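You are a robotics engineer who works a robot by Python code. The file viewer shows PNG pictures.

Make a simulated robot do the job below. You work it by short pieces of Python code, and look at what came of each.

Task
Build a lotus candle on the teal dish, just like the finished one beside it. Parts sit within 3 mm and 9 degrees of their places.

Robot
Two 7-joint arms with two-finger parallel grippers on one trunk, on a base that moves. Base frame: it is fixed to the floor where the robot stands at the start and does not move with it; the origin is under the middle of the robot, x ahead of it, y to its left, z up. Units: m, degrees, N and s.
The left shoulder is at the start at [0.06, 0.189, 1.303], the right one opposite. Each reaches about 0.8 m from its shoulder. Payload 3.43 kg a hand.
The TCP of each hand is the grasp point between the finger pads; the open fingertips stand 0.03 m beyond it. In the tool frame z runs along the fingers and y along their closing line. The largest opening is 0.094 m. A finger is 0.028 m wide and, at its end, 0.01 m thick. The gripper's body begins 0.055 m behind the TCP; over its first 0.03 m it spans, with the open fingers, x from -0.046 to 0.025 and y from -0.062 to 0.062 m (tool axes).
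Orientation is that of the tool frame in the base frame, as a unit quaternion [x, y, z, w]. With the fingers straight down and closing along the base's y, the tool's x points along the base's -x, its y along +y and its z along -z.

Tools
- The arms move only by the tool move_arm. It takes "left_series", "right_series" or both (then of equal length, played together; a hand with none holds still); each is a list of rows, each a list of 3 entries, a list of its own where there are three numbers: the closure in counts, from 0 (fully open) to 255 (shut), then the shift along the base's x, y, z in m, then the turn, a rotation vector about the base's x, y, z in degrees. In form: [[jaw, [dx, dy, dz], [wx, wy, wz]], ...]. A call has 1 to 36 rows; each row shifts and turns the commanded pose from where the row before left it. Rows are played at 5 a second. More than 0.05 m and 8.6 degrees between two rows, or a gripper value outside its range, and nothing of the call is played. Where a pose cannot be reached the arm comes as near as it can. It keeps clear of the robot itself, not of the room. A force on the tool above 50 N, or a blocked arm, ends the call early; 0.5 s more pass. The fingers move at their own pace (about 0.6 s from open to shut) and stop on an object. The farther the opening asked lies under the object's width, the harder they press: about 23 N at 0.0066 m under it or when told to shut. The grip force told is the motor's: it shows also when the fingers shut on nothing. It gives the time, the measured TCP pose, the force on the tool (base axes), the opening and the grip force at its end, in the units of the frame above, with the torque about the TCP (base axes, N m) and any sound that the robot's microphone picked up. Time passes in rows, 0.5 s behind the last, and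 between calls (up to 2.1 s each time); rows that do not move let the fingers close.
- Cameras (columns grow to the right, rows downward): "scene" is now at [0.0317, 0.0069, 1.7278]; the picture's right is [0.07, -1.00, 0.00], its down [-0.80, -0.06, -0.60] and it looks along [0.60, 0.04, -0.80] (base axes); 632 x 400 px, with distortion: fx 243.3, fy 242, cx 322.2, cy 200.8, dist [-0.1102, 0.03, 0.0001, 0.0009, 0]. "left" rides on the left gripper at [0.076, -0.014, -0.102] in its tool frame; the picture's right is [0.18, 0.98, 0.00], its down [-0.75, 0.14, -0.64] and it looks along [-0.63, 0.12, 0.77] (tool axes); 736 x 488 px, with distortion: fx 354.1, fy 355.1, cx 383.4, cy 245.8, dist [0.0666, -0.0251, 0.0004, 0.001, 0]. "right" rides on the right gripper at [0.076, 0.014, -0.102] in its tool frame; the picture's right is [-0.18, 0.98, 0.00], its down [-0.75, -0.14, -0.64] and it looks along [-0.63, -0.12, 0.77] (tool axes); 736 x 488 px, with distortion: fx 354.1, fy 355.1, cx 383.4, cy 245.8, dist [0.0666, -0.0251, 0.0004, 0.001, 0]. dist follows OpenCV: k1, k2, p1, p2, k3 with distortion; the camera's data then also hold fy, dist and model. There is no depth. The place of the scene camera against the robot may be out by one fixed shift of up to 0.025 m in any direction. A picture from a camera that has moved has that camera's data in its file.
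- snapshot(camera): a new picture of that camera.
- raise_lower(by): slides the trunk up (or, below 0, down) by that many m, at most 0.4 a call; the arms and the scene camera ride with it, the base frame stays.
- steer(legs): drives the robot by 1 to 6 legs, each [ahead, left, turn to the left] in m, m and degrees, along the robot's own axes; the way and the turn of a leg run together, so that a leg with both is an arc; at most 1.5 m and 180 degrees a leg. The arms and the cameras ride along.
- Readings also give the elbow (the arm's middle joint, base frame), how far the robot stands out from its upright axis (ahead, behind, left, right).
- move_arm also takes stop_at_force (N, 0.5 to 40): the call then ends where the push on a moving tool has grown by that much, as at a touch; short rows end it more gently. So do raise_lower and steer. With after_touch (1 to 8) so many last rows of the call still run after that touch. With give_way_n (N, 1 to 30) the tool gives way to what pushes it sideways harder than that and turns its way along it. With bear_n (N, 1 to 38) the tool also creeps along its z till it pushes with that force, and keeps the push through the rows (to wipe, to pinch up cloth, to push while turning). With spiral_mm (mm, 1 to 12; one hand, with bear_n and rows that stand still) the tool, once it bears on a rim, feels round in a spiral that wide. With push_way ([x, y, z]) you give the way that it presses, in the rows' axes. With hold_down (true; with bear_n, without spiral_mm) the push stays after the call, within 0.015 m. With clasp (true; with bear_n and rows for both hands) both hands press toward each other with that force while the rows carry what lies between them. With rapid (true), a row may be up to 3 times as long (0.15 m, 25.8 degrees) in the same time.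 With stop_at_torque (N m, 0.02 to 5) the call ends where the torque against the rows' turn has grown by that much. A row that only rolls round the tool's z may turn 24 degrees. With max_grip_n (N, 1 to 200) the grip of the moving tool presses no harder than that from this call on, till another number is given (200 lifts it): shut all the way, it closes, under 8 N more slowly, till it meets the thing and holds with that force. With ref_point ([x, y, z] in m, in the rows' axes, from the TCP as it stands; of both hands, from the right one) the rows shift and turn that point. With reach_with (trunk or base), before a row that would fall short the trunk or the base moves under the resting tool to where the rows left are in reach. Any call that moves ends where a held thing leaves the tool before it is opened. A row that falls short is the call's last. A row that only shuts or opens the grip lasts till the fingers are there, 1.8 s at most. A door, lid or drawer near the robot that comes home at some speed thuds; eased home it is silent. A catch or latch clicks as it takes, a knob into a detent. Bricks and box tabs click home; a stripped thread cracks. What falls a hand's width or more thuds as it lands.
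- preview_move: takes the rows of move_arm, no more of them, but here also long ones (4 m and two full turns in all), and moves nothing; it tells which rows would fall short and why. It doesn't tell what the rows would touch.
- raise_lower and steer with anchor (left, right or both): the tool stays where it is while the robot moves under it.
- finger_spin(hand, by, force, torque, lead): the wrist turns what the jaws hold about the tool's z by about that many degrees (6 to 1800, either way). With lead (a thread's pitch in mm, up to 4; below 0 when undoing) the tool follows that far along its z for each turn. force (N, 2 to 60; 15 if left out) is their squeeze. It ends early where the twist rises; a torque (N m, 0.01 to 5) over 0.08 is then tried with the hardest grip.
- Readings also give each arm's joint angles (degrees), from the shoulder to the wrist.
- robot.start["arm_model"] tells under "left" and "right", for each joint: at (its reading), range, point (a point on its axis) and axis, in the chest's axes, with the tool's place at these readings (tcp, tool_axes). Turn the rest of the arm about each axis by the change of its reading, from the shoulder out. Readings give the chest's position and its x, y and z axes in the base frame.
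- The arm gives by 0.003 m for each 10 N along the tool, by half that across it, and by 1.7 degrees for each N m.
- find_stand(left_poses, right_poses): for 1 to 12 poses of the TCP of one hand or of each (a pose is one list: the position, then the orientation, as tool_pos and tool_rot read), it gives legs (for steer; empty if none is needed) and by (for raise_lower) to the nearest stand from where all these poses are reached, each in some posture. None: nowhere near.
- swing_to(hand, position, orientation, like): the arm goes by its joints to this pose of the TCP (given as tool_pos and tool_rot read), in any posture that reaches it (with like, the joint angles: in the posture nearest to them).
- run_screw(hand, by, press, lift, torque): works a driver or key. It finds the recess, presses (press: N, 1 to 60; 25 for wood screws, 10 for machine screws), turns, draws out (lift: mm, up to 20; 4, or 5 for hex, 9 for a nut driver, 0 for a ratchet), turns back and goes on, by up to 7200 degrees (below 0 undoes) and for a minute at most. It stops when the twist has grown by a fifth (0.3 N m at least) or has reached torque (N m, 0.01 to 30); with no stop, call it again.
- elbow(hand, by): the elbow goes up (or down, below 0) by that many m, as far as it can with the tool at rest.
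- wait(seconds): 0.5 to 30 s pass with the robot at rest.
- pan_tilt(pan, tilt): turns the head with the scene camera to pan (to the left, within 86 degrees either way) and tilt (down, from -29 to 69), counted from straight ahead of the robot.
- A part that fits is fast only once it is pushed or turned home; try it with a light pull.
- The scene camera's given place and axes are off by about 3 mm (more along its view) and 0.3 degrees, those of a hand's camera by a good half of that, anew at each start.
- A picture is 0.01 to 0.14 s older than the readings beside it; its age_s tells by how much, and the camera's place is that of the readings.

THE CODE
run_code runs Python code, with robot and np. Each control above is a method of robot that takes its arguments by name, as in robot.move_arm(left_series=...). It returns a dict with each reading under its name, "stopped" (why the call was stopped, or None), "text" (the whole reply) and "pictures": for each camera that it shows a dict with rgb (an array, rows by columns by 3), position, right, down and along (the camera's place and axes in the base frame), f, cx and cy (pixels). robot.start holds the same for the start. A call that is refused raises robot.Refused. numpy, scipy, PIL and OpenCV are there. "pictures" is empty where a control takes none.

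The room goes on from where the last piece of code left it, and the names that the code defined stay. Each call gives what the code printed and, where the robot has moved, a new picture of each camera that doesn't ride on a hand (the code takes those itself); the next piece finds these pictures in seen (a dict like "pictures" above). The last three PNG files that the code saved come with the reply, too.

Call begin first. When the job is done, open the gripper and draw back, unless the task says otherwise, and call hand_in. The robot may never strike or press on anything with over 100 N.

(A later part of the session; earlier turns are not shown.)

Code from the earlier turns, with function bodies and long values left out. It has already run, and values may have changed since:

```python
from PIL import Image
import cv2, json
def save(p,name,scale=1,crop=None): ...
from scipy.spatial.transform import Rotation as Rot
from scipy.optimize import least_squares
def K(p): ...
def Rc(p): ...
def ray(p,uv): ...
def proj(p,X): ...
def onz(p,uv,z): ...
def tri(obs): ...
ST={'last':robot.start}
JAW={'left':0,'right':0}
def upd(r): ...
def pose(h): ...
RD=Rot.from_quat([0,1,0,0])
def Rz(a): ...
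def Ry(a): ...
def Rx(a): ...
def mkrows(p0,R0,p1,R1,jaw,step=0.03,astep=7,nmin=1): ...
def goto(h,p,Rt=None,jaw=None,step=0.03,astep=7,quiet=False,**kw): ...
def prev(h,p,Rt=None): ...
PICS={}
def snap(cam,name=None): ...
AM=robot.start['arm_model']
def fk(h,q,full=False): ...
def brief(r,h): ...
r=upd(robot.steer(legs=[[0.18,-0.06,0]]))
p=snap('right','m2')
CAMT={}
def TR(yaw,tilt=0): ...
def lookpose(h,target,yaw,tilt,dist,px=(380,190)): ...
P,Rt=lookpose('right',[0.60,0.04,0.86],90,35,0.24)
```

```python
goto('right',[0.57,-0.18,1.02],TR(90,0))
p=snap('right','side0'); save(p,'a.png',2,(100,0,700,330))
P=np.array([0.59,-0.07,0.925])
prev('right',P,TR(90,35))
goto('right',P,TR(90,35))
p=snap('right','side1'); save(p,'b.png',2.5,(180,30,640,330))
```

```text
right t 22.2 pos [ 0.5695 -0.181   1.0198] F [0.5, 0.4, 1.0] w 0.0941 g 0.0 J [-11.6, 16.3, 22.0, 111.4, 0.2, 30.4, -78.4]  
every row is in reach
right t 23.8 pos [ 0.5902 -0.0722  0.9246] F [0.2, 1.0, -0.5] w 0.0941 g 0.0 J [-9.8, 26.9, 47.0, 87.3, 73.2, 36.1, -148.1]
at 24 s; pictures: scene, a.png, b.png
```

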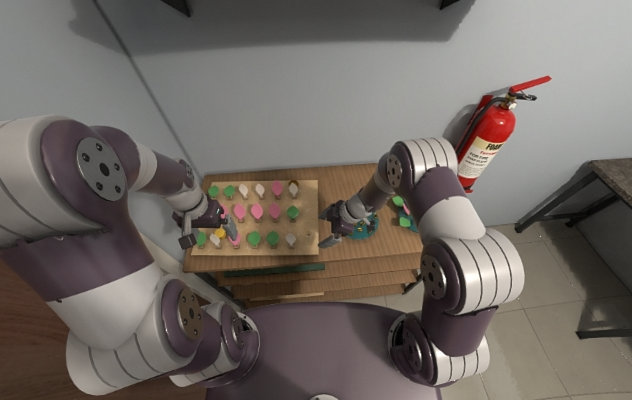

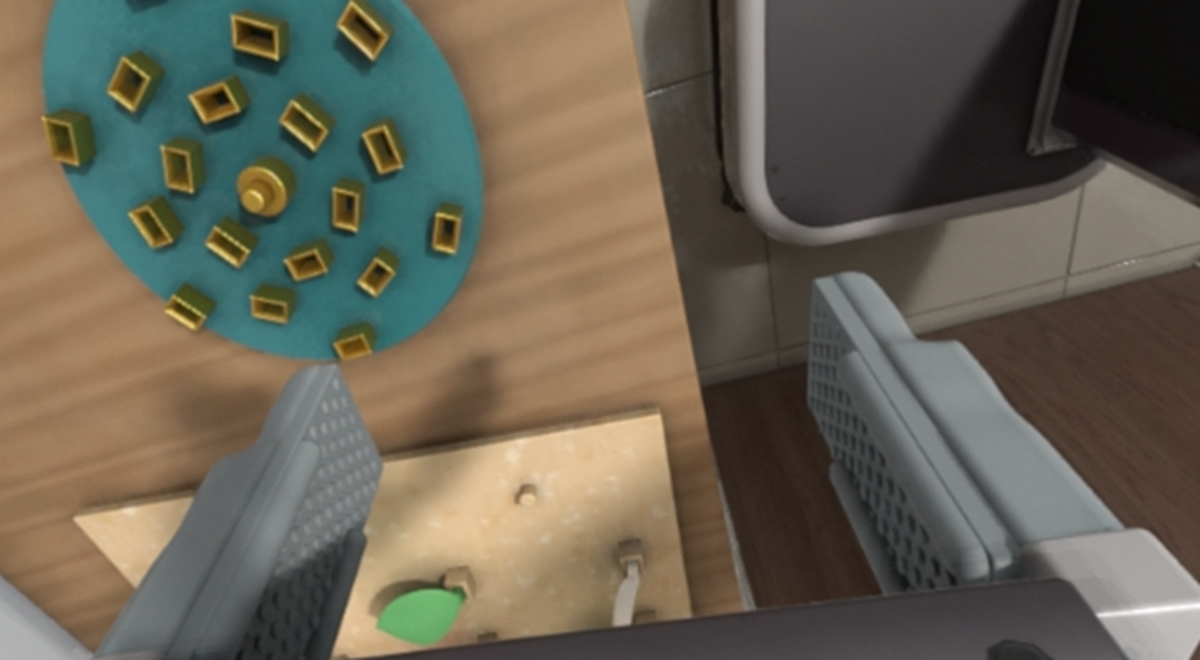

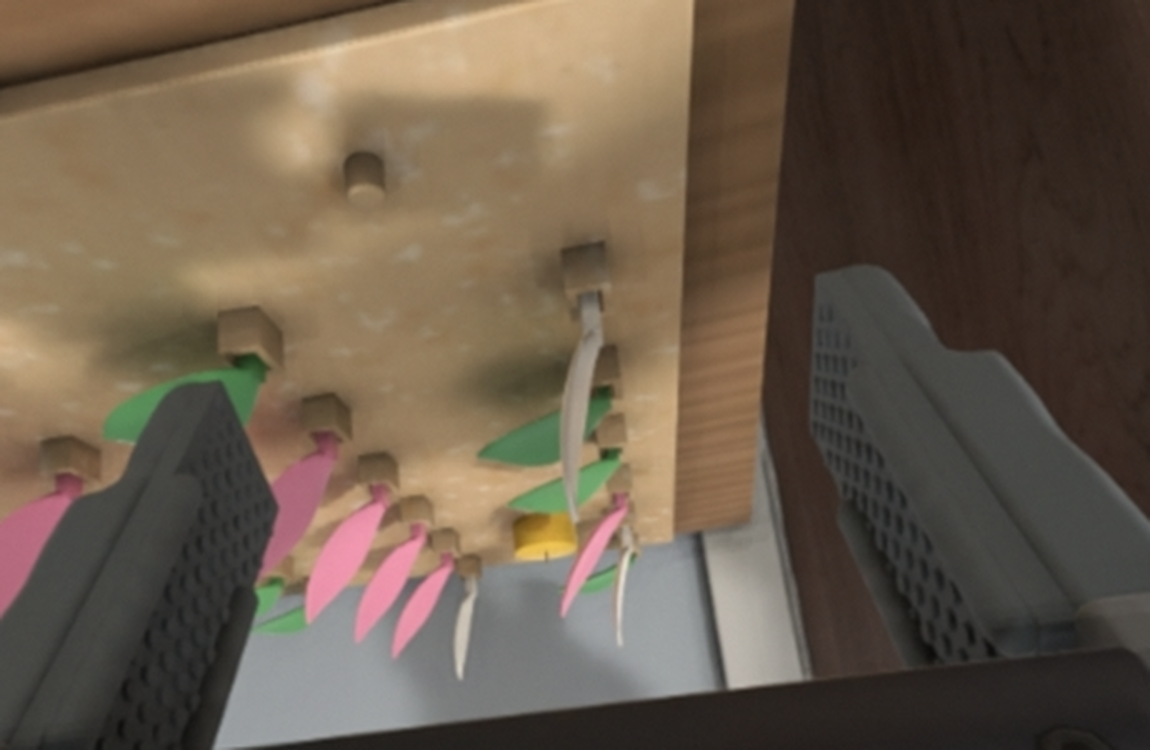

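```python
def virt(p,target,half=0.06,size=900,aspect=1.0,up=(0,0,1)):
    o=np.asarray(p['position'],float); a=np.asarray(target,float)-o; D=np.linalg.norm(a); a/=D
    r=np.cross(a,up); r/=np.linalg.norm(r); d=np.cross(a,r)
    W=size;H=int(size*aspect); f=size/2*D/half
    v={'position':o,'right':r,'down':d,'along':a,'f':f,'fy':f,'cx':(W-1)/2,'cy':(H-1)/2,'dist':np.zeros(5)}
    u,w=np.meshgrid(np.arange(W),np.arange(H))
    X=o+a+((u-v['cx'])/f)[...,None]*r+((w-v['cy'])/f)[...,None]*d
    uv=proj(p,X.reshape(-1,3)).reshape(H,W,2).astype(np.float32)
    v['rgb']=cv2.remap(np.asarray(p['rgb']).astype(np.uint8),uv[...,0],uv[...,1],cv2.INTER_CUBIC)
    return v
def topv(p,c,z,half=0.1,size=900):
    # x up, y left
    u,w=np.meshgrid(np.arange(size),np.arange(size)); s=2*half/size
    X=np.stack([c[0]-(w-(size-1)/2)*s,c[1]-(u-(size-1)/2)*s,np.full(u.shape,z)],-1)
    uv=proj(p,X.reshape(-1,3)).reshape(size,size,2).astype(np.float32)
    return cv2.remap(np.asarray(p['rgb']).astype(np.uint8),uv[...,0],uv[...,1],cv2.INTER_CUBIC)
def sv(a,name): Image.fromarray(a).save(name)
goto('right',[0.64,-0.07,0.95],TR(90,35))
p=snap('right','side2')
P=np.array([0.70,-0.08,0.94])
prev('right',P,TR(60,35))
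goto('right',P,TR(60,35))
p=snap('right','side3'); save(p,'b.png',1.5)
sv(virt(PICS['side2'],[0.67,0.08,0.85],0.1,1100,0.7)['rgb'],'a.png')
sv(virt(p,[0.80,0.06,0.85],0.08,1100,0.7)['rgb'],'c.png')
```

```text
right t 24.7 pos [ 0.6408 -0.068   0.9511] F [0.5, 0.0, 0.6] w 0.0941 g 0.1 J [-9.1, 32.8, 36.8, 82.1, 61.4, 40.2, -133.3]  
every row is in reach
right t 26.3 pos [ 0.6995 -0.0803  0.9378] F [0.5, 0.6, 0.0] w 0.0941 g 0.0 J [-9.5, 32.6, 41.4, 78.0, 82.5, 26.6, -126.3]
at 26 s; pictures: scene, b.png, a.png, c.png
```

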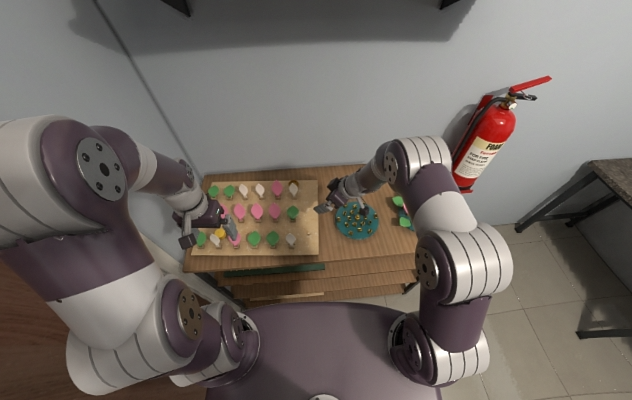

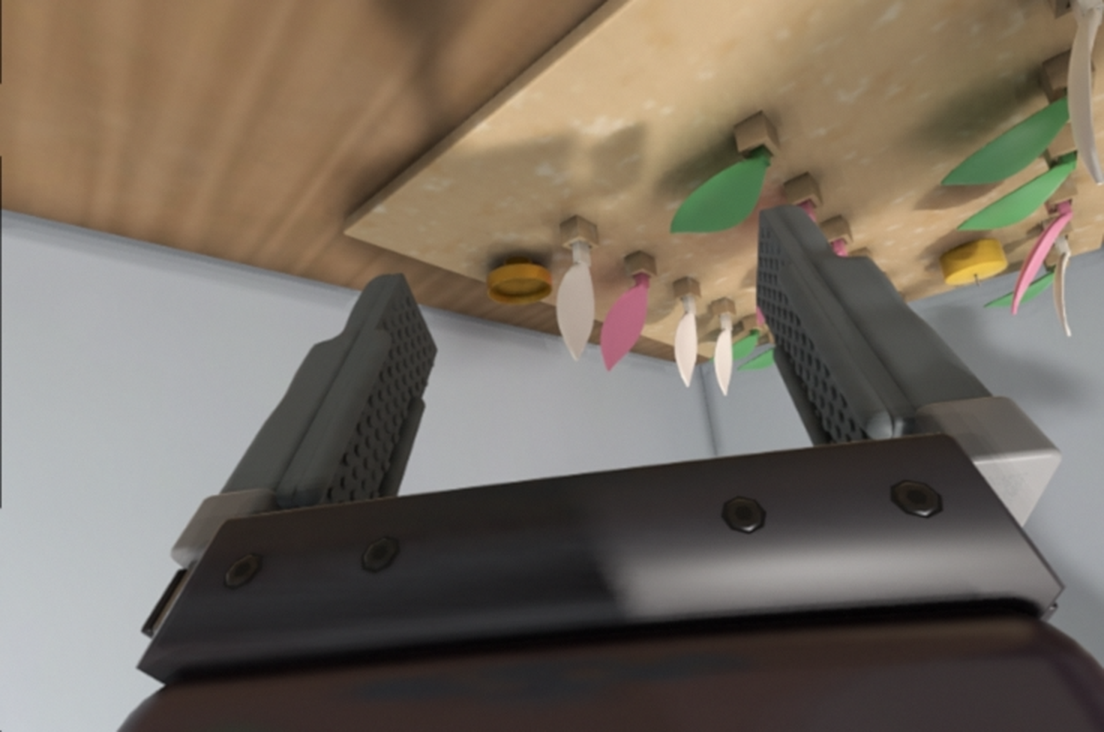

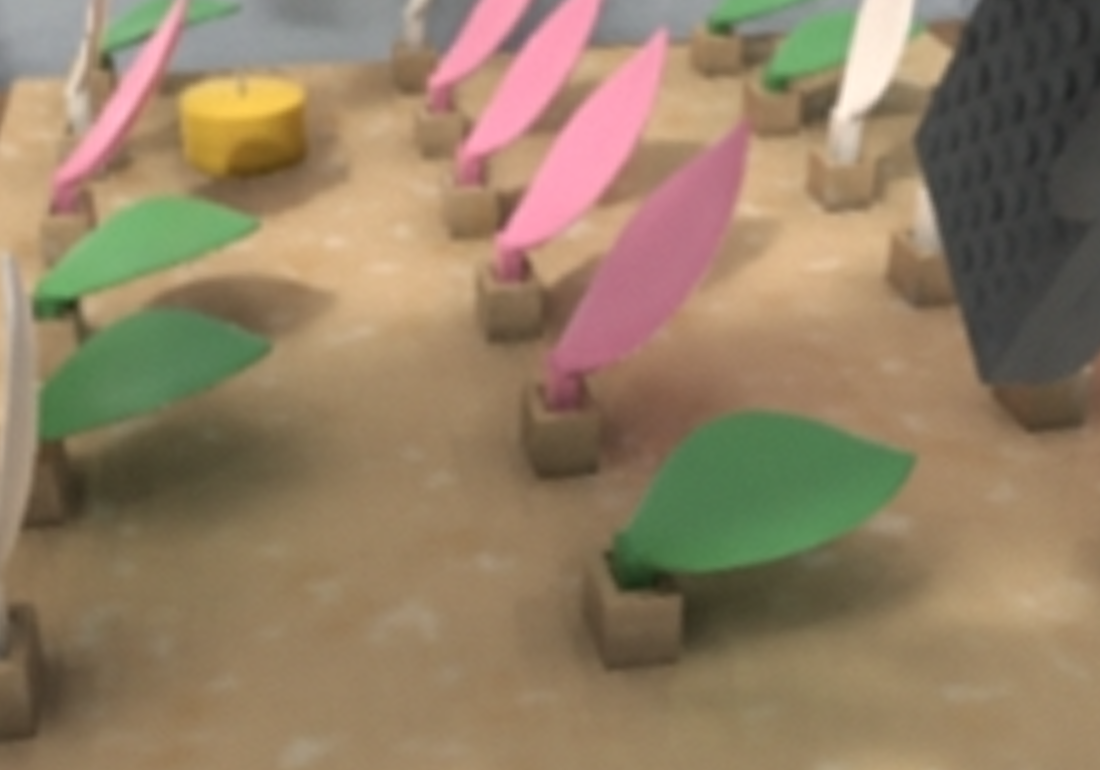

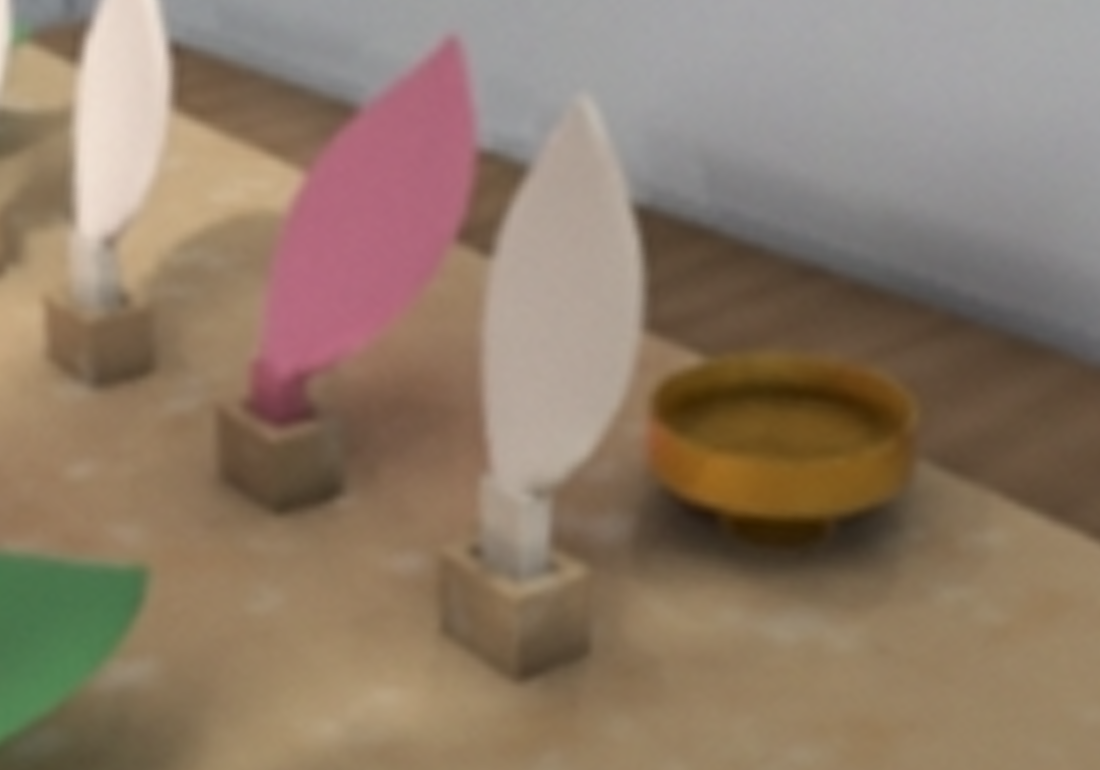

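```python
goto('right',[0.60,-0.2,1.0],TR(0,10))
p=snap('right','d0')
P=np.array([0.56,-0.37,0.96]); prev('right',P,TR(-15,30))
goto('right',[0.55,-0.36,1.0],TR(-15,20))
goto('right',P,TR(-15,30))
p=snap('right','m3'); save(p,'a.png',1.5)
sv(virt(p,[0.69,-0.43,0.85],0.12,1100,0.7)['rgb'],'b.png')
sv(virt(PICS['d0'],[0.68,-0.19,0.83],0.1,1100,0.7)['rgb'],'c.png')
```

```text
right t 28.8 pos [ 0.5984 -0.201   0.9994] F [0.1, -0.6, -0.1] w 0.0941 g 0.2 J [-8.7, 36.8, -11.4, 132.9, -7.4, 11.9, 15.3]  
every row is in reach
right t 30.4 pos [ 0.5508 -0.3638  1.0028] F [-0.1, -0.6, 0.2] w 0.0941 g 0.0 J [21.6, 20.6, 6.0, 138.2, -30.1, -5.4, 23.8]  
right t 32.0 pos [ 0.56   -0.3681  0.9594] F [0.2, 1.0, -0.3] w 0.0941 g 0.0 J [22.3, 19.3, 27.4, 130.4, -7.6, -27.0, 0.0]
at 32 s; pictures: scene, a.png, b.png, c.png
```

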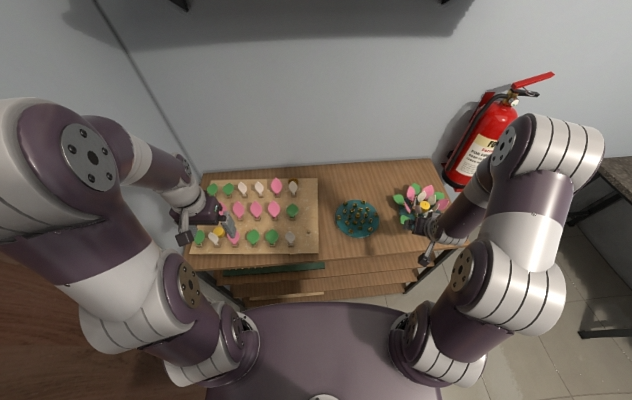

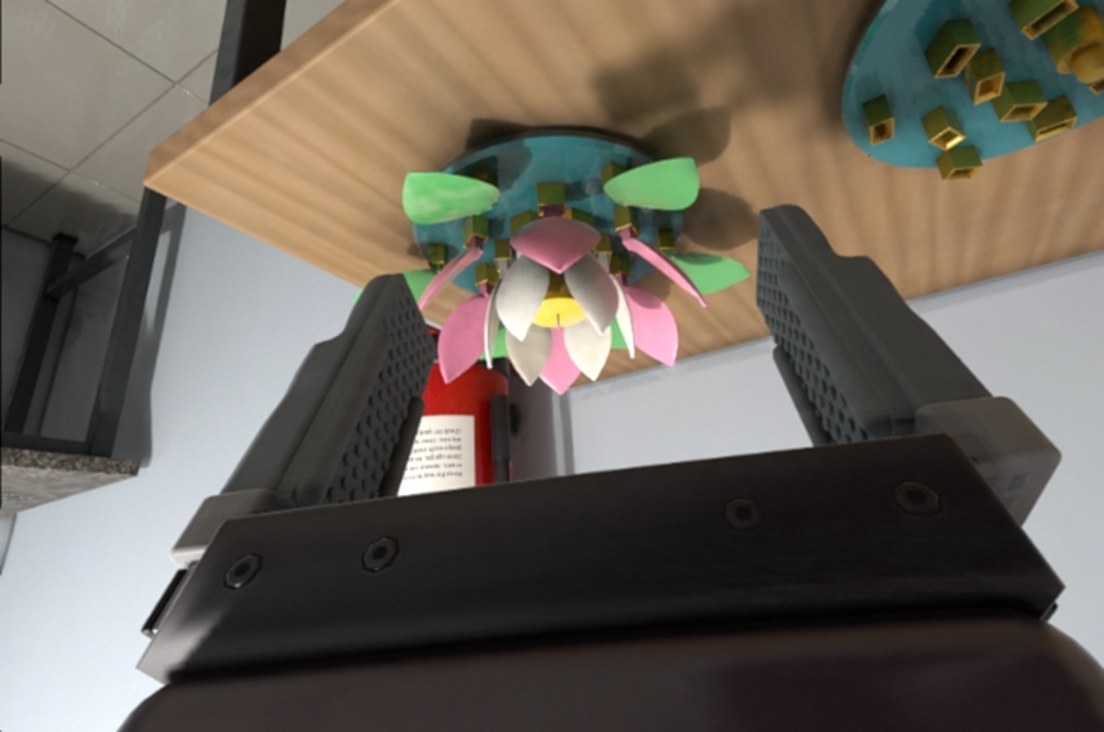

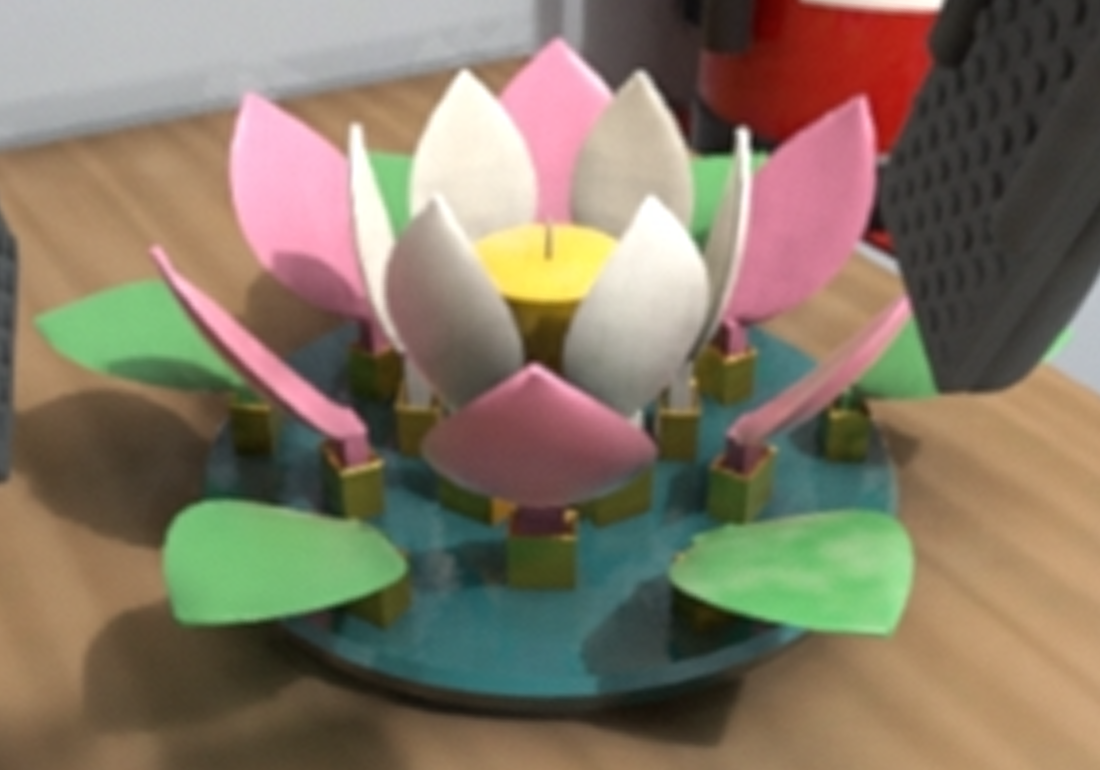

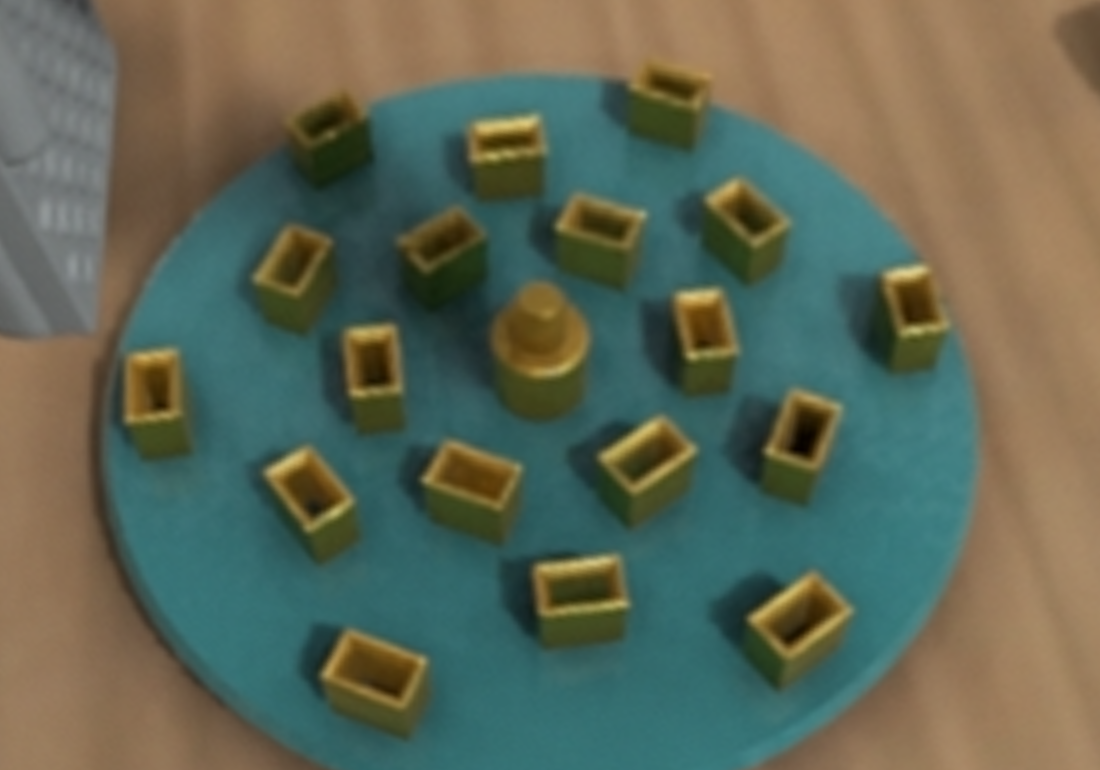

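```python
import time
t0=time.time()
for i in range(4):
    r=upd(robot.wait(seconds=0.5)); p=snap('right'); tp,tR=p['tool']
    print(r['clock'],r['right_tool_pos'],r['right_tool_rot'],p['position'],tR.inv().apply(p['position']-tp),r['right_contact_force'],r['chest position'],r['robot x, y, heading'])
for i in range(4):
    r=upd(robot.move_arm(right_series=[[0,[0,0,0.002],[0,0,0]],[0,[0,0,0],[0,0,0]]])); p=snap('right'); tp,tR=p['tool']
    P,A=fk('right',r['right_joint angles'])
    print(r['clock'],r['right_tool_pos'],r['right_tool_rot'],p['position'],tR.inv().apply(p['position']-tp),r['right_contact_force'],r['chest position'],P,r['left_tool_pos'])
print(time.time()-t0)
```

```text
32.5 [0.56, -0.3681, 0.9594] [0.125, 0.958, -0.036, 0.255] [ 0.4494 -0.3229  1.0121] [ 0.0765  0.0149 -0.1048] [0.6, -0.3, -0.5] [0.1809, -0.0594, 1.1709] [0.1792, -0.0582, -0.2]
33.0 [0.56, -0.3681, 0.9594] [0.125, 0.958, -0.036, 0.255] [ 0.4494 -0.3229  1.0121] [ 0.0765  0.0149 -0.1048] [0.6, 0.6, 0.6] [0.1809, -0.0594, 1.1709] [0.1792, -0.0582, -0.2]
33.5 [0.56, -0.3681, 0.9594] [0.125, 0.958, -0.036, 0.255] [ 0.4494 -0.3229  1.0121] [ 0.0765  0.0149 -0.1048] [0.6, 0.0, -0.1] [0.1809, -0.0594, 1.1709] [0.1792, -0.0582, -0.2]
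34.0 [0.56, -0.3681, 0.9594] [0.125, 0.958, -0.036, 0.255] [ 0.4494 -0.3229  1.0121] [ 0.0765  0.0149 -0.1048] [0.2, 0.2, -0.1] [0.1809, -0.0594, 1.1709] [0.1792, -0.0582, -0.2]
34.5 [0.5591, -0.3657, 0.9618] [0.125, 0.958, -0.036, 0.255] [ 0.4485 -0.3209  1.0118] [ 0.0778  0.0145 -0.1024] [0.2, 0.0, -0.2] [0.1808, -0.0593, 1.1709] [ 0.3785 -0.3054 -0.2104] [0.4974, 0.2217, 1.078]
35.1 [0.5589, -0.3648, 0.9629] [0.125, 0.958, -0.036, 0.255] [ 0.4484 -0.3206  1.0149] [ 0.0766  0.0139 -0.104 ] [-0.3, -0.7, -0.6] [0.1808, -0.0592, 1.1709] [ 0.3786 -0.3046 -0.2076] [0.4974, 0.2217, 1.078]
35.6 [0.5592, -0.3652, 0.9654] [0.125, 0.958, -0.036, 0.255] [ 0.4492 -0.3198  1.0176] [ 0.0763  0.0152 -0.1041] [0.7, 0.3, -0.6] [0.1808, -0.0593, 1.1709] [ 0.3786 -0.3044 -0.2055] [0.4974, 0.2216, 1.078]
36.1 [0.5591, -0.365, 0.967] [0.125, 0.958, -0.036, 0.255] [ 0.4486 -0.3219  1.0184] [ 0.0766  0.0129 -0.1033] [-0.6, 1.1, 0.1] [0.1809, -0.0593, 1.1709] [ 0.3783 -0.305  -0.2044] [0.4975, 0.2216, 1.078]
15.344451189041138
at 36 s; pictures: scene
```

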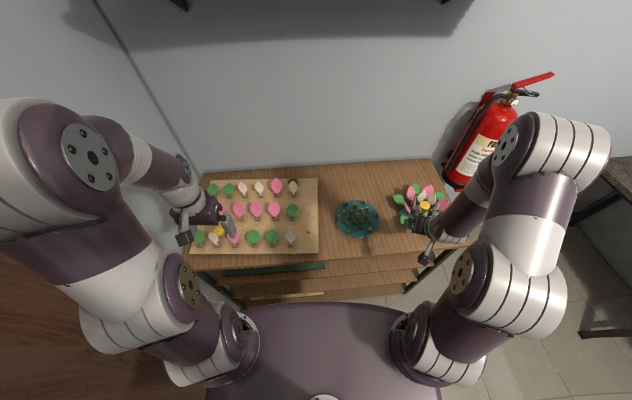

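```python
print(onz(PICS['b2'],(60+1345/2,95/2),0.806), onz(PICS['b2'],(60+560/2,12/2),0.806))
print(onz(PICS['side0'],(100+628/2,0),0.806), onz(PICS['side0'],(100+705/2,390/2),0.806), onz(PICS['m3'],(145/1.5,186/1.5),0.806))
print('base front',onz(PICS['side0'],(100+724/2,60/2),0.2),onz(PICS['side0'],(100+722/2,190/2),0.03))
def campose(h,p):
    c={'left':np.array([0.076,-0.014,-0.102]),'right':np.array([0.076,0.014,-0.102])}[h]
    return c
for h in ['left','right']:
    for k,pp in PICS.items():
        if 'tool' in pp and (pp['position'][1]>0.0)==(h=='left') and k!='base':
            tp,tR=pp['tool']; print(h,k,tR.inv().apply(pp['position']-tp),Rot.from_matrix(Rc(pp)@tR.as_matrix()).as_rotvec(degrees=True))
```

```text
[0.4795 0.4256 0.806 ] [0.5074 0.0966 0.806 ]
[ 0.5373 -0.221   0.806 ] [ 0.5197 -0.051   0.806 ] [ 0.5772 -0.606   0.806 ]
base front [ 0.4085 -0.0766  0.2   ] [0.391  0.1191 0.03  ]
left b1 [ 0.0758 -0.0152 -0.1025] [ 33.2119  27.6321 -75.8948]
left b2 [ 0.0765 -0.0138 -0.1008] [ 33.148   27.5528 -76.0262]
right m0 [ 0.0778  0.0125 -0.1019] [ 28.9366  34.8882 -96.044 ]
right m1 [ 0.0771  0.0154 -0.1038] [ 28.9493  34.886  -96.0522]
right m2 [ 0.0769  0.0135 -0.1033] [ 29.0623  35.0027 -96.1479]
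right side0 [ 0.0765  0.016  -0.1019] [ 28.8709  35.0042 -96.1714]
right side1 [ 0.0753  0.0159 -0.103 ] [ 28.7405  35.0684 -96.086 ]
right side2 [ 0.076   0.0159 -0.1026] [ 28.8416  34.7646 -96.2075]
right side3 [ 0.076   0.0152 -0.1045] [ 28.8281  35.0672 -96.0771]
right d0 [ 0.0761  0.017  -0.1037] [ 28.9322  34.9468 -96.0096]
right m3 [ 0.0765  0.0149 -0.1048] [ 28.9282  34.9999 -95.9988]
at 36 s; pictures: none, as the robot has not moved
```

```python
goto('right',[0.50,-0.36,1.05],TR(0,0))
goto('left',[0.52,0.18,1.05],RD)
def base():
    return np.array(ST['last']['robot x, y, heading'])
def drive(x,y,hd=0,**kw):
    b=base(); d=Rz(-b[2]).apply([x-b[0],y-b[1],0])
    r=upd(robot.steer(legs=[[float(d[0]),float(d[1]),float(hd-b[2])]],**kw))
    print('base',r['robot x, y, heading'],'chest',r['chest position'],r['stopped'] or '')
    known=('clock','left_','right_','left joints','right joints','trunk travel','robot x','stands out','chest','head pan')
    for ln in r['text'].split('\n'):
        if not ln.startswith(known): print('   >>',ln)
    return r
drive(0.225,-0.17)
r=upd(robot.raise_lower(by=0.025)); print(r['chest position'])
brief(r,'left');brief(r,'right')
def ik(h,P,Rt,chest,hd=0,q0=None):
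    m=AM[h]; lo=np.array([a for a,b in m['range']])+1.5;hi=np.array([b for a,b in m['range']])-1.5
    Pc=Rz(-hd).apply(np.asarray(P)-chest); Rm=(Rz(-hd)*Rt).as_matrix()
    def f(q):
        p,A=fk(h,q); return np.r_[(p-Pc)*1000,Rot.from_matrix(A@Rm.T).as_rotvec(degrees=True)*3]
    if q0 is None:
        az=np.degrees(np.arctan2(Pc[1]-(0.189 if h=='left' else -0.189),Pc[0]-0.058))
        x=-Rm[:,0]; yaw=np.degrees(np.arctan2(x[1],x[0]))
        j7=((yaw-az+180)%360-180)
        q0=np.array([az,40,10,90,0,45,j7]) if h=='left' else np.array([-az,40,10,90,0,45,-j7])
    s=least_squares(f,np.clip(q0,lo+.1,hi-.1),bounds=(lo,hi),max_nfev=60)
    return s.x,np.linalg.norm(s.fun)
ch=np.array(r['chest position'])
for yaw in range(-180,180,45):
    P,Rt=lookpose('left',[0.678,-0.192,0.83],yaw,0,0.26,(385,150))
    q,e=ik('left',P,Rt,ch); print(yaw,P,q.round(0),round(e,1))
```

```text
right t 37.1 pos [ 0.5343 -0.3629  1.0032] F [-0.1, -0.5, -0.3] w 0.0941 g 0.0 J [22.7, 25.9, -3.1, 143.8, -46.5, -3.9, 31.9]  
   >> right hand out of reach, approached as far as the arm can: row 3 (row 3: the arm can't take that pose from this posture; short by 0.015 m and 5.0 degrees)
left t 38.6 pos [0.5232 0.1781 1.0513] F [-0.3, 0.3, 0.3] w 0.094 g 0.0 J [10.2, 17.5, -1.8, 134.8, 0.2, 29.6, -10.1]  
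base [0.2212, -0.1737, -0.2] chest [0.2275, -0.175, 1.1812] 
[0.2265, -0.174, 1.205]
left t 41.3 pos [0.5698 0.0657 1.0757] F [-0.2, -0.5, -0.4] w 0.094 g 0.0 J [10.2, 18.3, -3.3, 135.6, 0.2, 29.5, -10.2]  
right t 41.3 pos [ 0.5816 -0.4756  1.0281] F [0.4, 0.3, -0.5] w 0.0941 g 0.0 J [22.7, 26.2, -3.7, 144.0, -47.9, -3.9, 33.3]  
-180 [ 0.7083 -0.1848  0.9653] [ -25.   49.   10.   83.    0.   38. -155.] 0.0
-135 [ 0.6943 -0.1655  0.9653] [ -24.   45.   13.   88.    0.   35. -111.] 0.0
-90 [ 0.6708 -0.1617  0.9653] [-25.  31.  36.  78.   0.  35. -66.] 0.0
-45 [ 0.6515 -0.1757  0.9653] [-27.  40.  14.  97.   0.  28. -18.] 2.1
0 [ 0.6477 -0.1992  0.9653] [-30.  52.  -7. 107.   0.  29.  30.] 0.0
45 [ 0.6617 -0.2185  0.9653] [-32.  45.  12.  89.   0.  34.  77.] 0.0
90 [ 0.6852 -0.2223  0.9653] [-31.  49.  10.  84.   0.  37. 120.] 0.3
135 [ 0.7045 -0.2083  0.9653] [-28.  50.  10.  82.   0.  38. 163.] 2.1
at 41 s; pictures: scene
```

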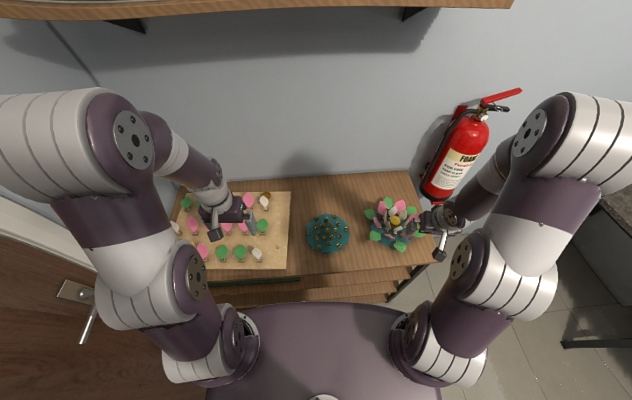

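```python
def settle(h,n=2):
    return upd(robot.move_arm(**{h+'_series':[[JAW[h],[0,0,0],[0,0,0]]]*n}))
CAL=[]
goto('left',[0.62,-0.05,1.0],TR(0))
for yaw in [0,45,90,130,70,-20,-60,-100,-140,-178]:
    P,Rt=lookpose('left',[0.678,-0.192,0.83],yaw,0,0.245,(375,150))
    goto('left',P,Rt,astep=8,quiet=True); r=settle('left'); brief(r,'left')
    p=snap('left'); p['q']=r['left_joint angles']; p['chest']=r['chest position']; p['cax']=r['chest axes']; CAL.append(p)
ims=[topv(p,[0.678,-0.192],0.83,0.095,400) for p in CAL]
sv(np.vstack([np.hstack(ims[:4]),np.hstack(ims[4:8]),np.hstack(ims[8:]+[ims[0]*0]*2)]),'a.png')
save(CAL[0],'b.png',1.5)
```

```text
left t 42.8 pos [ 0.6206 -0.0511  1.0009] F [0.4, 0.6, 0.2] w 0.094 g 0.0 J [-11.0, 34.2, 1.0, 123.3, 0.1, 21.5, 11.1]  
left t 45.5 pos [ 0.6492 -0.191   0.9508] F [-0.1, -0.8, 0.0] w 0.094 g 0.1 J [-29.5, 49.7, 0.2, 103.8, 0.2, 25.9, 29.1]  
left t 47.7 pos [ 0.66   -0.2096  0.9532] F [-0.4, 0.3, 0.3] w 0.094 g 0.1 J [-30.8, 51.6, -0.1, 98.5, -0.4, 30.0, 76.5]  
left t 49.9 pos [ 0.6782 -0.2161  0.9506] F [-0.4, -0.4, 0.2] w 0.094 g 0.2 J [-30.4, 54.1, -0.4, 93.0, 0.1, 33.1, 120.7]  
left t 51.9 pos [ 0.6936 -0.2116  0.9508] F [0.1, 0.0, 0.1] w 0.094 g 0.1 J [-29.0, 55.5, -0.4, 89.4, -0.2, 35.6, 159.0]  
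left t 54.3 pos [ 0.6679 -0.2153  0.9531] F [-0.4, -1.0, 0.0] w 0.094 g 0.0 J [-30.8, 51.2, 2.7, 94.2, 0.4, 31.7, 100.4]  
left t 57.6 pos [ 0.6549 -0.1842  0.95  ] F [-0.2, -0.6, 0.1] w 0.094 g 0.1 J [-28.2, 46.7, 6.8, 98.9, -0.2, 27.8, 8.4]  
left t 59.5 pos [ 0.6671 -0.1694  0.9523] F [-0.5, 0.5, 0.8] w 0.094 g 0.0 J [-25.7, 46.2, 7.5, 98.3, 0.2, 27.9, -34.4]  
left t 61.3 pos [ 0.6834 -0.1669  0.9526] F [1.1, -0.4, -0.4] w 0.094 g 0.1 J [-24.3, 48.1, 7.1, 94.2, 0.6, 30.7, -76.0]  
left t 63.5 pos [ 0.6982 -0.176   0.9502] F [0.4, 0.3, 0.5] w 0.094 g 0.1 J [-24.7, 50.6, 6.4, 89.4, 0.2, 33.7, -115.0]  
left t 65.5 pos [ 0.702  -0.1907  0.952 ] F [0.1, -0.1, 0.8] w 0.094 g 0.1 J [-26.2, 51.4, 6.3, 86.8, 0.3, 35.2, -152.5]
at 66 s; pictures: scene, a.png, b.png
```

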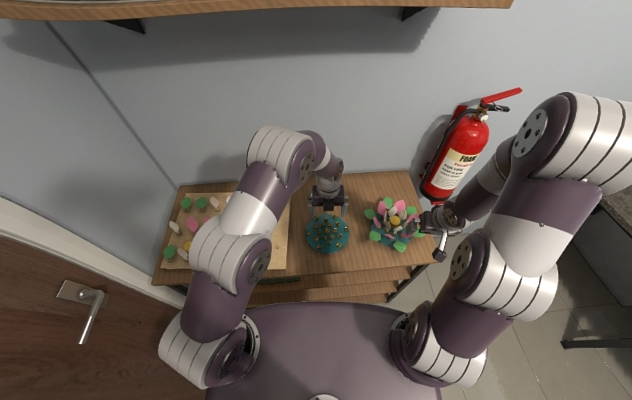

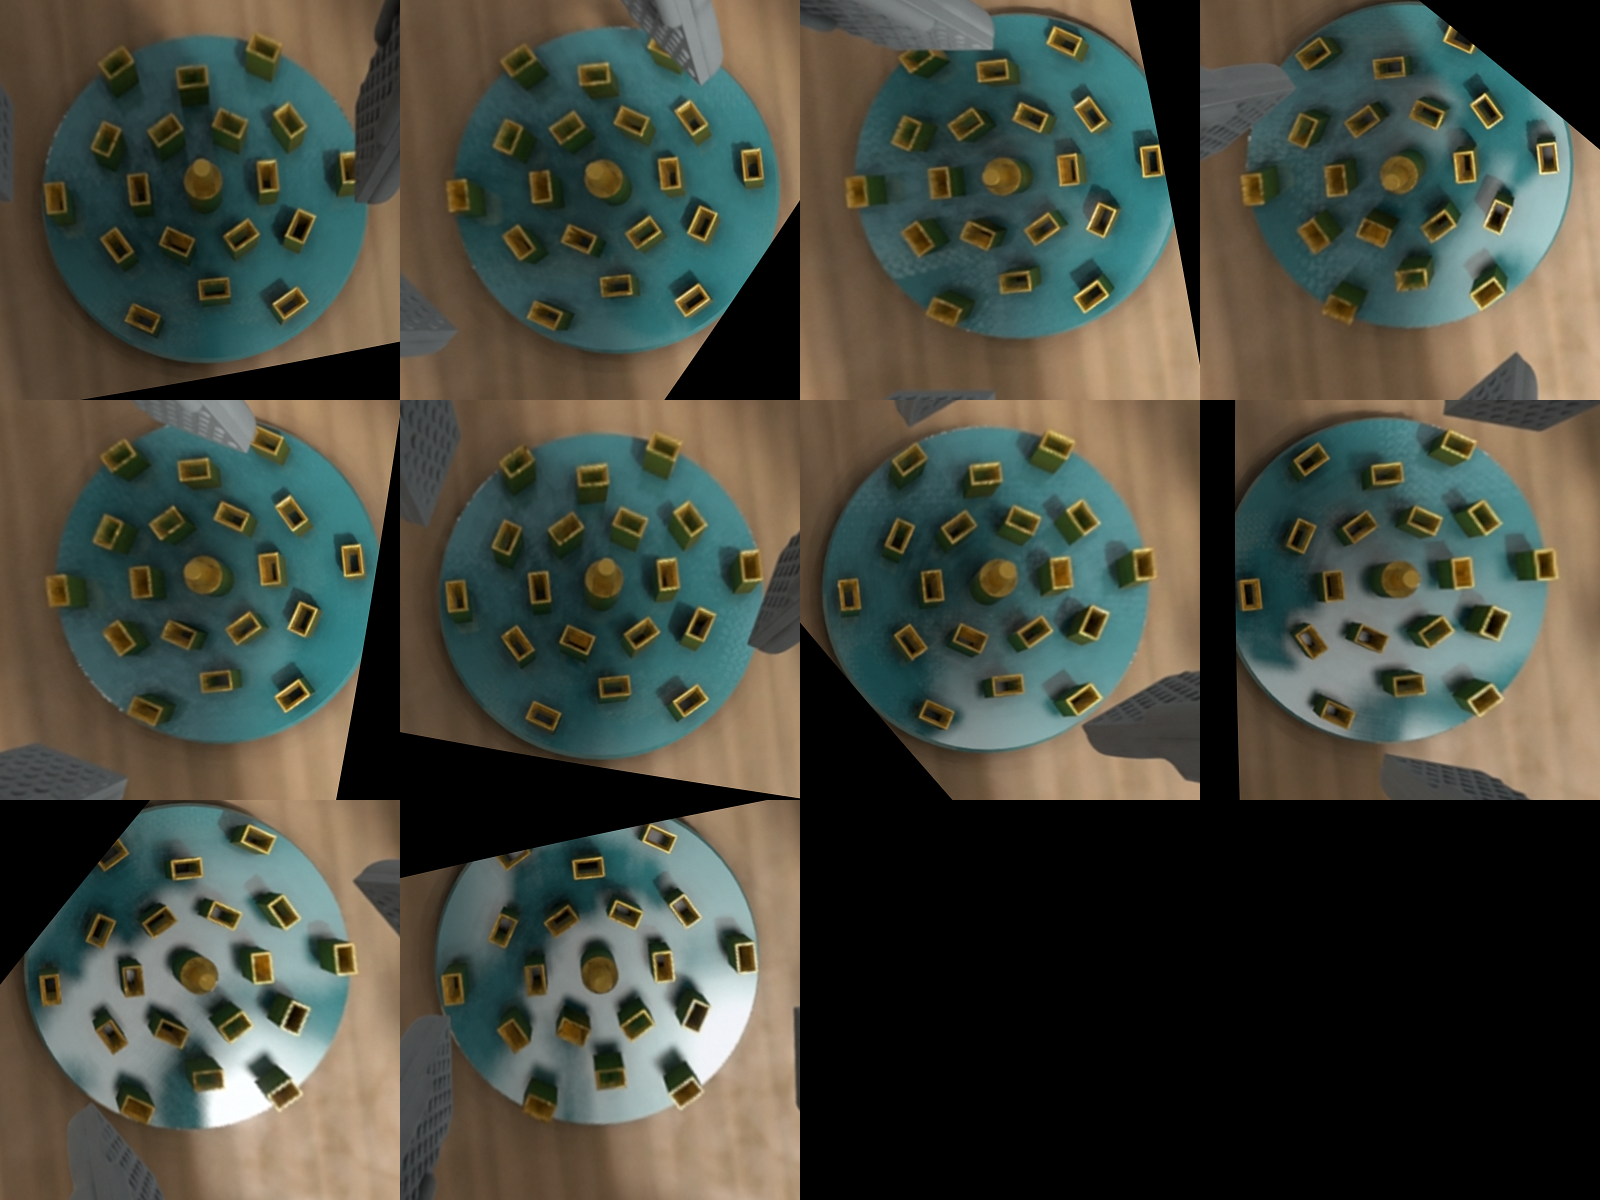

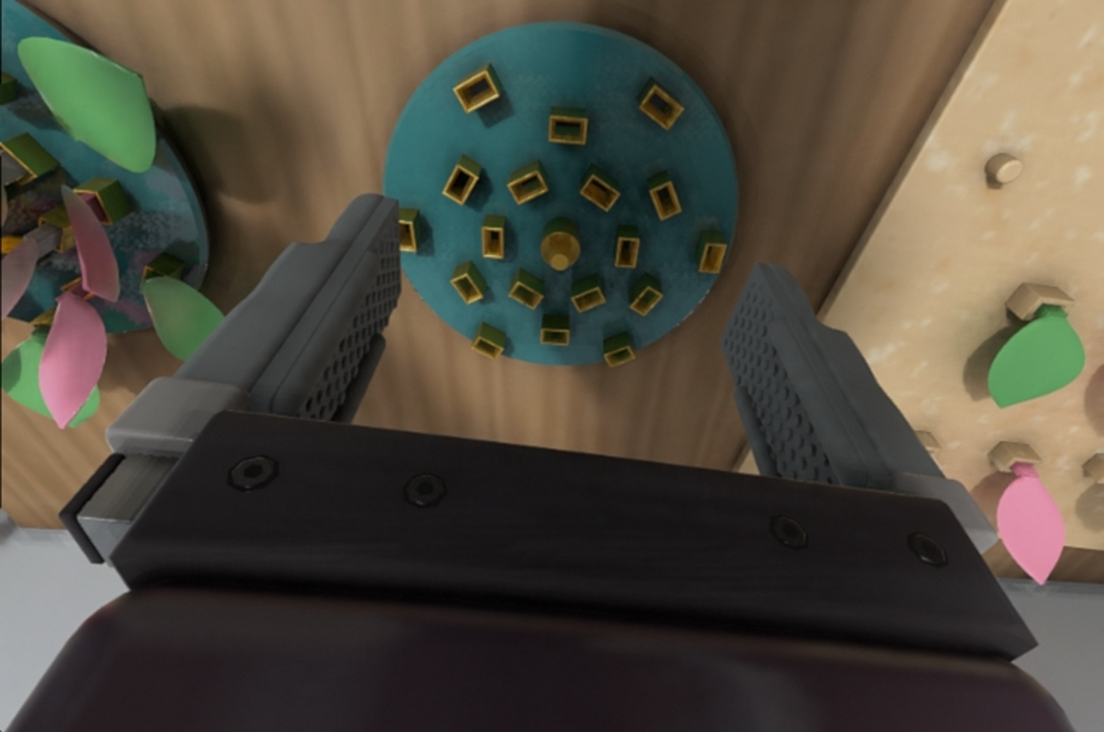

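```python
from scipy import ndimage as ndi
def feat(p):
    if 'F' not in p:
        a=np.asarray(p['rgb']).astype(float); p['F']=a[...,0]-0.7*a[...,2]
    return p['F']
def samp(img,uv):
    uv=np.asarray(uv); return ndi.map_coordinates(img,[uv[...,1],uv[...,0]],order=3 if False else 1,mode='nearest')
def corr(p,m):
    # m: 3 shift (camera axes, m), 3 rot (deg, camera axes)
    q=dict(p); A=Rc(p); q['position']=np.asarray(p['position'])+m[:3]@A
    B=Rot.from_rotvec(m[3:6],degrees=True).as_matrix()@A
    q['right'],q['down'],q['along']=B; return q
def sockets(D):
    out=[]
    for ring,(r,ph) in enumerate([(D['r'][0],30),(D['r'][1],0),(D['r'][2],30)]):
        for k in range(6):
            a=D['ph']+ph+60*k; u=np.array([np.cos(np.radians(a)),np.sin(np.radians(a)),0])
            out.append((np.array([D['c'][0],D['c'][1],D['z']])+r*u,u,np.array([-u[1],u[0],0]),a,ring))
    return out
D={'c':[0.6895,-0.1925],'ph':5.5,'r':[0.0305,0.050,0.070],'z':0.831,'a':0.0045,'b':0.0073}
def edges(p,D,rng=0.002,minq=8):
    F=feat(p); obs=[]; ts=np.arange(-rng,rng+1e-9,0.0001)
    for i,(c,u,v,a,ring) in enumerate(sockets(D)):
        for j,(n,t,hn,ht) in enumerate([(u,v,D['a'],D['b']),(-u,v,D['a'],D['b']),(v,u,D['b'],D['a']),(-v,u,D['b'],D['a'])]):
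            ss=np.linspace(-0.7,0.7,11)*ht
            X=c+n*hn+ts[:,None,None]*n+ss[None,:,None]*t
            uv=proj(p,X.reshape(-1,3)).reshape(len(ts),11,2)
            if uv[...,0].min()<3 or uv[...,1].min()<3 or uv[...,0].max()>732 or uv[...,1].max()>300: continue
            pr=samp(F,uv).mean(1); g=-ndi.gaussian_filter1d(pr,3,order=1,mode='nearest')*10
            k=np.argmax(g)
            if k<2 or k>len(ts)-3 or g[k]<minq or pr[max(0,k-7)]<45: continue
            dk=0.5*(g[k-1]-g[k+1])/(g[k-1]-2*g[k]+g[k+1]-1e-9)
            obs.append((i,j,proj(p,c+n*(hn+ts[k]+dk*0.0001)),g[k]))
    return obs
def eres(p,D,obs):
    S=sockets(D); X=onz(p,np.array([o[2] for o in obs]),D['z']); res=[]
    for (i,j,uv,g),x in zip(obs,X):
        c,u,v,a,ring=S[i]; n=[u,-u,v,-v][j]; hn=D['a'] if j<2 else D['b']
        res.append(((x-c)@n-hn)*1000)
    return np.array(res)
def coarse(p,D,rng=0.004):
    F=feat(p); pts=[];out=[]
    for c,u,v,a,ring in sockets(D):
        for s in np.linspace(-1,1,5):
            for sg in (-1,1):
                pts+= [c+u*sg*(D['a']-.0006)+v*s*D['b']*.8, c+v*sg*(D['b']-.0006)+u*s*D['a']*.7]
                out+= [c+u*sg*(D['a']+.0012)+v*s*D['b']*.8, c+v*sg*(D['b']+.0012)+u*s*D['a']*.7]
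    pts=np.array(pts);out=np.array(out);best=(-1e9,)
    for dx in np.arange(-rng,rng+1e-9,0.0005):
        for dy in np.arange(-rng,rng+1e-9,0.0005):
            d=np.array([dx,dy,0]); s=(samp(F,proj(p,pts+d))-samp(F,proj(p,out+d))).mean()
            if s>best[0]: best=(s,dx,dy)
    return best
def fitdish(p,D,rng=0.004,verbose=False):
    s,dx,dy=coarse(p,D,rng); E=dict(D); E['c']=[D['c'][0]+dx,D['c'][1]+dy]
    for it in range(2):
        obs=edges(p,E,0.0016)
        def mk(x):
            G=dict(E);G['c']=[E['c'][0]+x[0]/1000,E['c'][1]+x[1]/1000];G['ph']=E['ph']+x[2];return G
        s_=least_squares(lambda x:eres(p,mk(x),obs),np.zeros(3),loss='soft_l1',f_scale=0.15,diff_step=None)
        E=mk(s_.x)
    if verbose: print('score %.0f'%s,np.array(E['c']),'ph %.2f'%E['ph'],len(obs),'mad %.2f'%np.median(abs(s_.fun)))
    return E,obs
OBS=[fitdish(p,D,0.005,True)[1] for p in CAL]
```

```text
score 52 [ 0.6856 -0.1937] ph 5.89 71 mad 0.28
score 63 [ 0.687  -0.1949] ph 5.94 70 mad 0.26
score 69 [ 0.6891 -0.1944] ph 5.96 69 mad 0.23
score 65 [ 0.6907 -0.1925] ph 5.98 69 mad 0.22
score 68 [ 0.6894 -0.1951] ph 5.83 72 mad 0.24
score 62 [ 0.6865 -0.1938] ph 5.89 72 mad 0.28
score 62 [ 0.6874 -0.1903] ph 5.94 72 mad 0.31
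score 58 [ 0.6876 -0.1908] ph 5.84 71 mad 0.25
score 51 [ 0.6902 -0.1908] ph 5.93 68 mad 0.27
score 48 [ 0.6909 -0.1918] ph 5.95 65 mad 0.20
at 66 s; pictures: none, as the robot has not moved
```

```python
def shot(h='left',lst=None,n=2):
    r=settle(h,n); p=snap(h); p['q']=r[h+'_joint angles']; p['chest']=r['chest position']; p['cax']=r['chest axes']; p['w']=r[h+'_grip_width']
    if lst is not None: lst.append(p)
    return p
C0=[0.6885,-0.1925,0.83]
goto('left',[0.67,-0.17,0.97],TR(-90),quiet=True)
for yaw,tilt,dist,px in [(-30,0,0.33,(375,230)),(-30,0,0.33,(560,110)),(-30,0,0.33,(200,90)),(-20,25,0.25,(375,170)),(-60,25,0.23,(375,170)),(20,15,0.22,(375,170)),(0,0,0.21,(375,190)),(-45,0,0.20,(375,200))]:
    P,Rt=lookpose('left',C0,yaw,tilt,dist,px)
    goto('left',P,Rt,astep=8); shot('left',CAL)
OBS=[fitdish(p,D,0.006,True)[1] for p in CAL]
```

```text
left t 70.7 pos [ 0.5742 -0.1464  0.9898] F [-0.9, -1.1, 1.0] w 0.094 g 0.0 J [-29.2, 28.9, 12.9, 119.2, -0.1, 18.8, -0.6]  
left t 72.8 pos [ 0.6232 -0.3189  1.0084] F [-0.2, -0.5, 0.1] w 0.094 g 0.1 J [-44.6, 47.6, 2.6, 86.5, -0.2, 43.2, 14.6]  
left t 75.8 pos [ 0.7309 -0.0585  1.0184] F [1.1, -0.1, -0.5] w 0.094 g 0.0 J [-9.2, 41.7, 5.9, 91.7, 0.1, 40.7, -20.6]  
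left t 78.2 pos [ 0.6053 -0.1617  0.9212] F [-0.5, 0.9, -1.0] w 0.094 g 0.1 J [-31.4, 4.8, 73.5, 86.2, 27.5, -10.1, -16.6]  
left t 80.3 pos [ 0.6527 -0.1312  0.9115] F [0.0, 0.5, 0.4] w 0.094 g 0.1 J [-12.5, 29.9, 42.6, 95.9, -72.2, -18.9, 26.8]  
left t 83.6 pos [ 0.6435 -0.2094  0.9139] F [0.0, -0.2, 0.1] w 0.094 g 0.0 J [-38.3, 17.5, 75.2, 51.7, -26.4, 30.2, 80.9]  
left t 85.3 pos [ 0.6562 -0.1948  0.9107] F [-1.0, -0.7, 0.3] w 0.094 g 0.0 J [-29.4, 26.5, 64.4, 51.0, -0.1, 37.8, 29.6]  
left t 87.5 pos [ 0.6674 -0.1702  0.895 ] F [-0.1, -0.2, 0.1] w 0.094 g 0.1 J [-25.9, 29.1, 63.7, 51.1, -0.2, 36.0, -19.0]  
score 52 [ 0.6856 -0.1937] ph 5.89 71 mad 0.28
score 63 [ 0.687  -0.1949] ph 5.94 70 mad 0.26
score 69 [ 0.6891 -0.1944] ph 5.96 69 mad 0.23
score 65 [ 0.6907 -0.1925] ph 5.98 69 mad 0.22
score 68 [ 0.6894 -0.1951] ph 5.83 72 mad 0.24
score 62 [ 0.6865 -0.1938] ph 5.89 72 mad 0.28
score 62 [ 0.6874 -0.1903] ph 5.94 72 mad 0.31
score 58 [ 0.6876 -0.1908] ph 5.84 71 mad 0.25
score 51 [ 0.6902 -0.1908] ph 5.93 68 mad 0.27
score 48 [ 0.6909 -0.1918] ph 5.95 65 mad 0.20
score 46 [ 0.6845 -0.1919] ph 5.82 67 mad 0.46
score 54 [ 0.6864 -0.1935] ph 5.90 65 mad 0.30
score 43 [ 0.6869 -0.1915] ph 5.95 54 mad 0.29
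score 37 [ 0.6824 -0.1926] ph 5.86 67 mad 0.26
score 53 [ 0.6859 -0.1883] ph 5.77 70 mad 0.31
score 59 [ 0.6853 -0.1951] ph 5.87 69 mad 0.23
score 60 [ 0.6871 -0.193 ] ph 5.92 65 mad 0.24
score 56 [ 0.6858 -0.1905] ph 5.83 65 mad 0.14
at 88 s; pictures: scene
```

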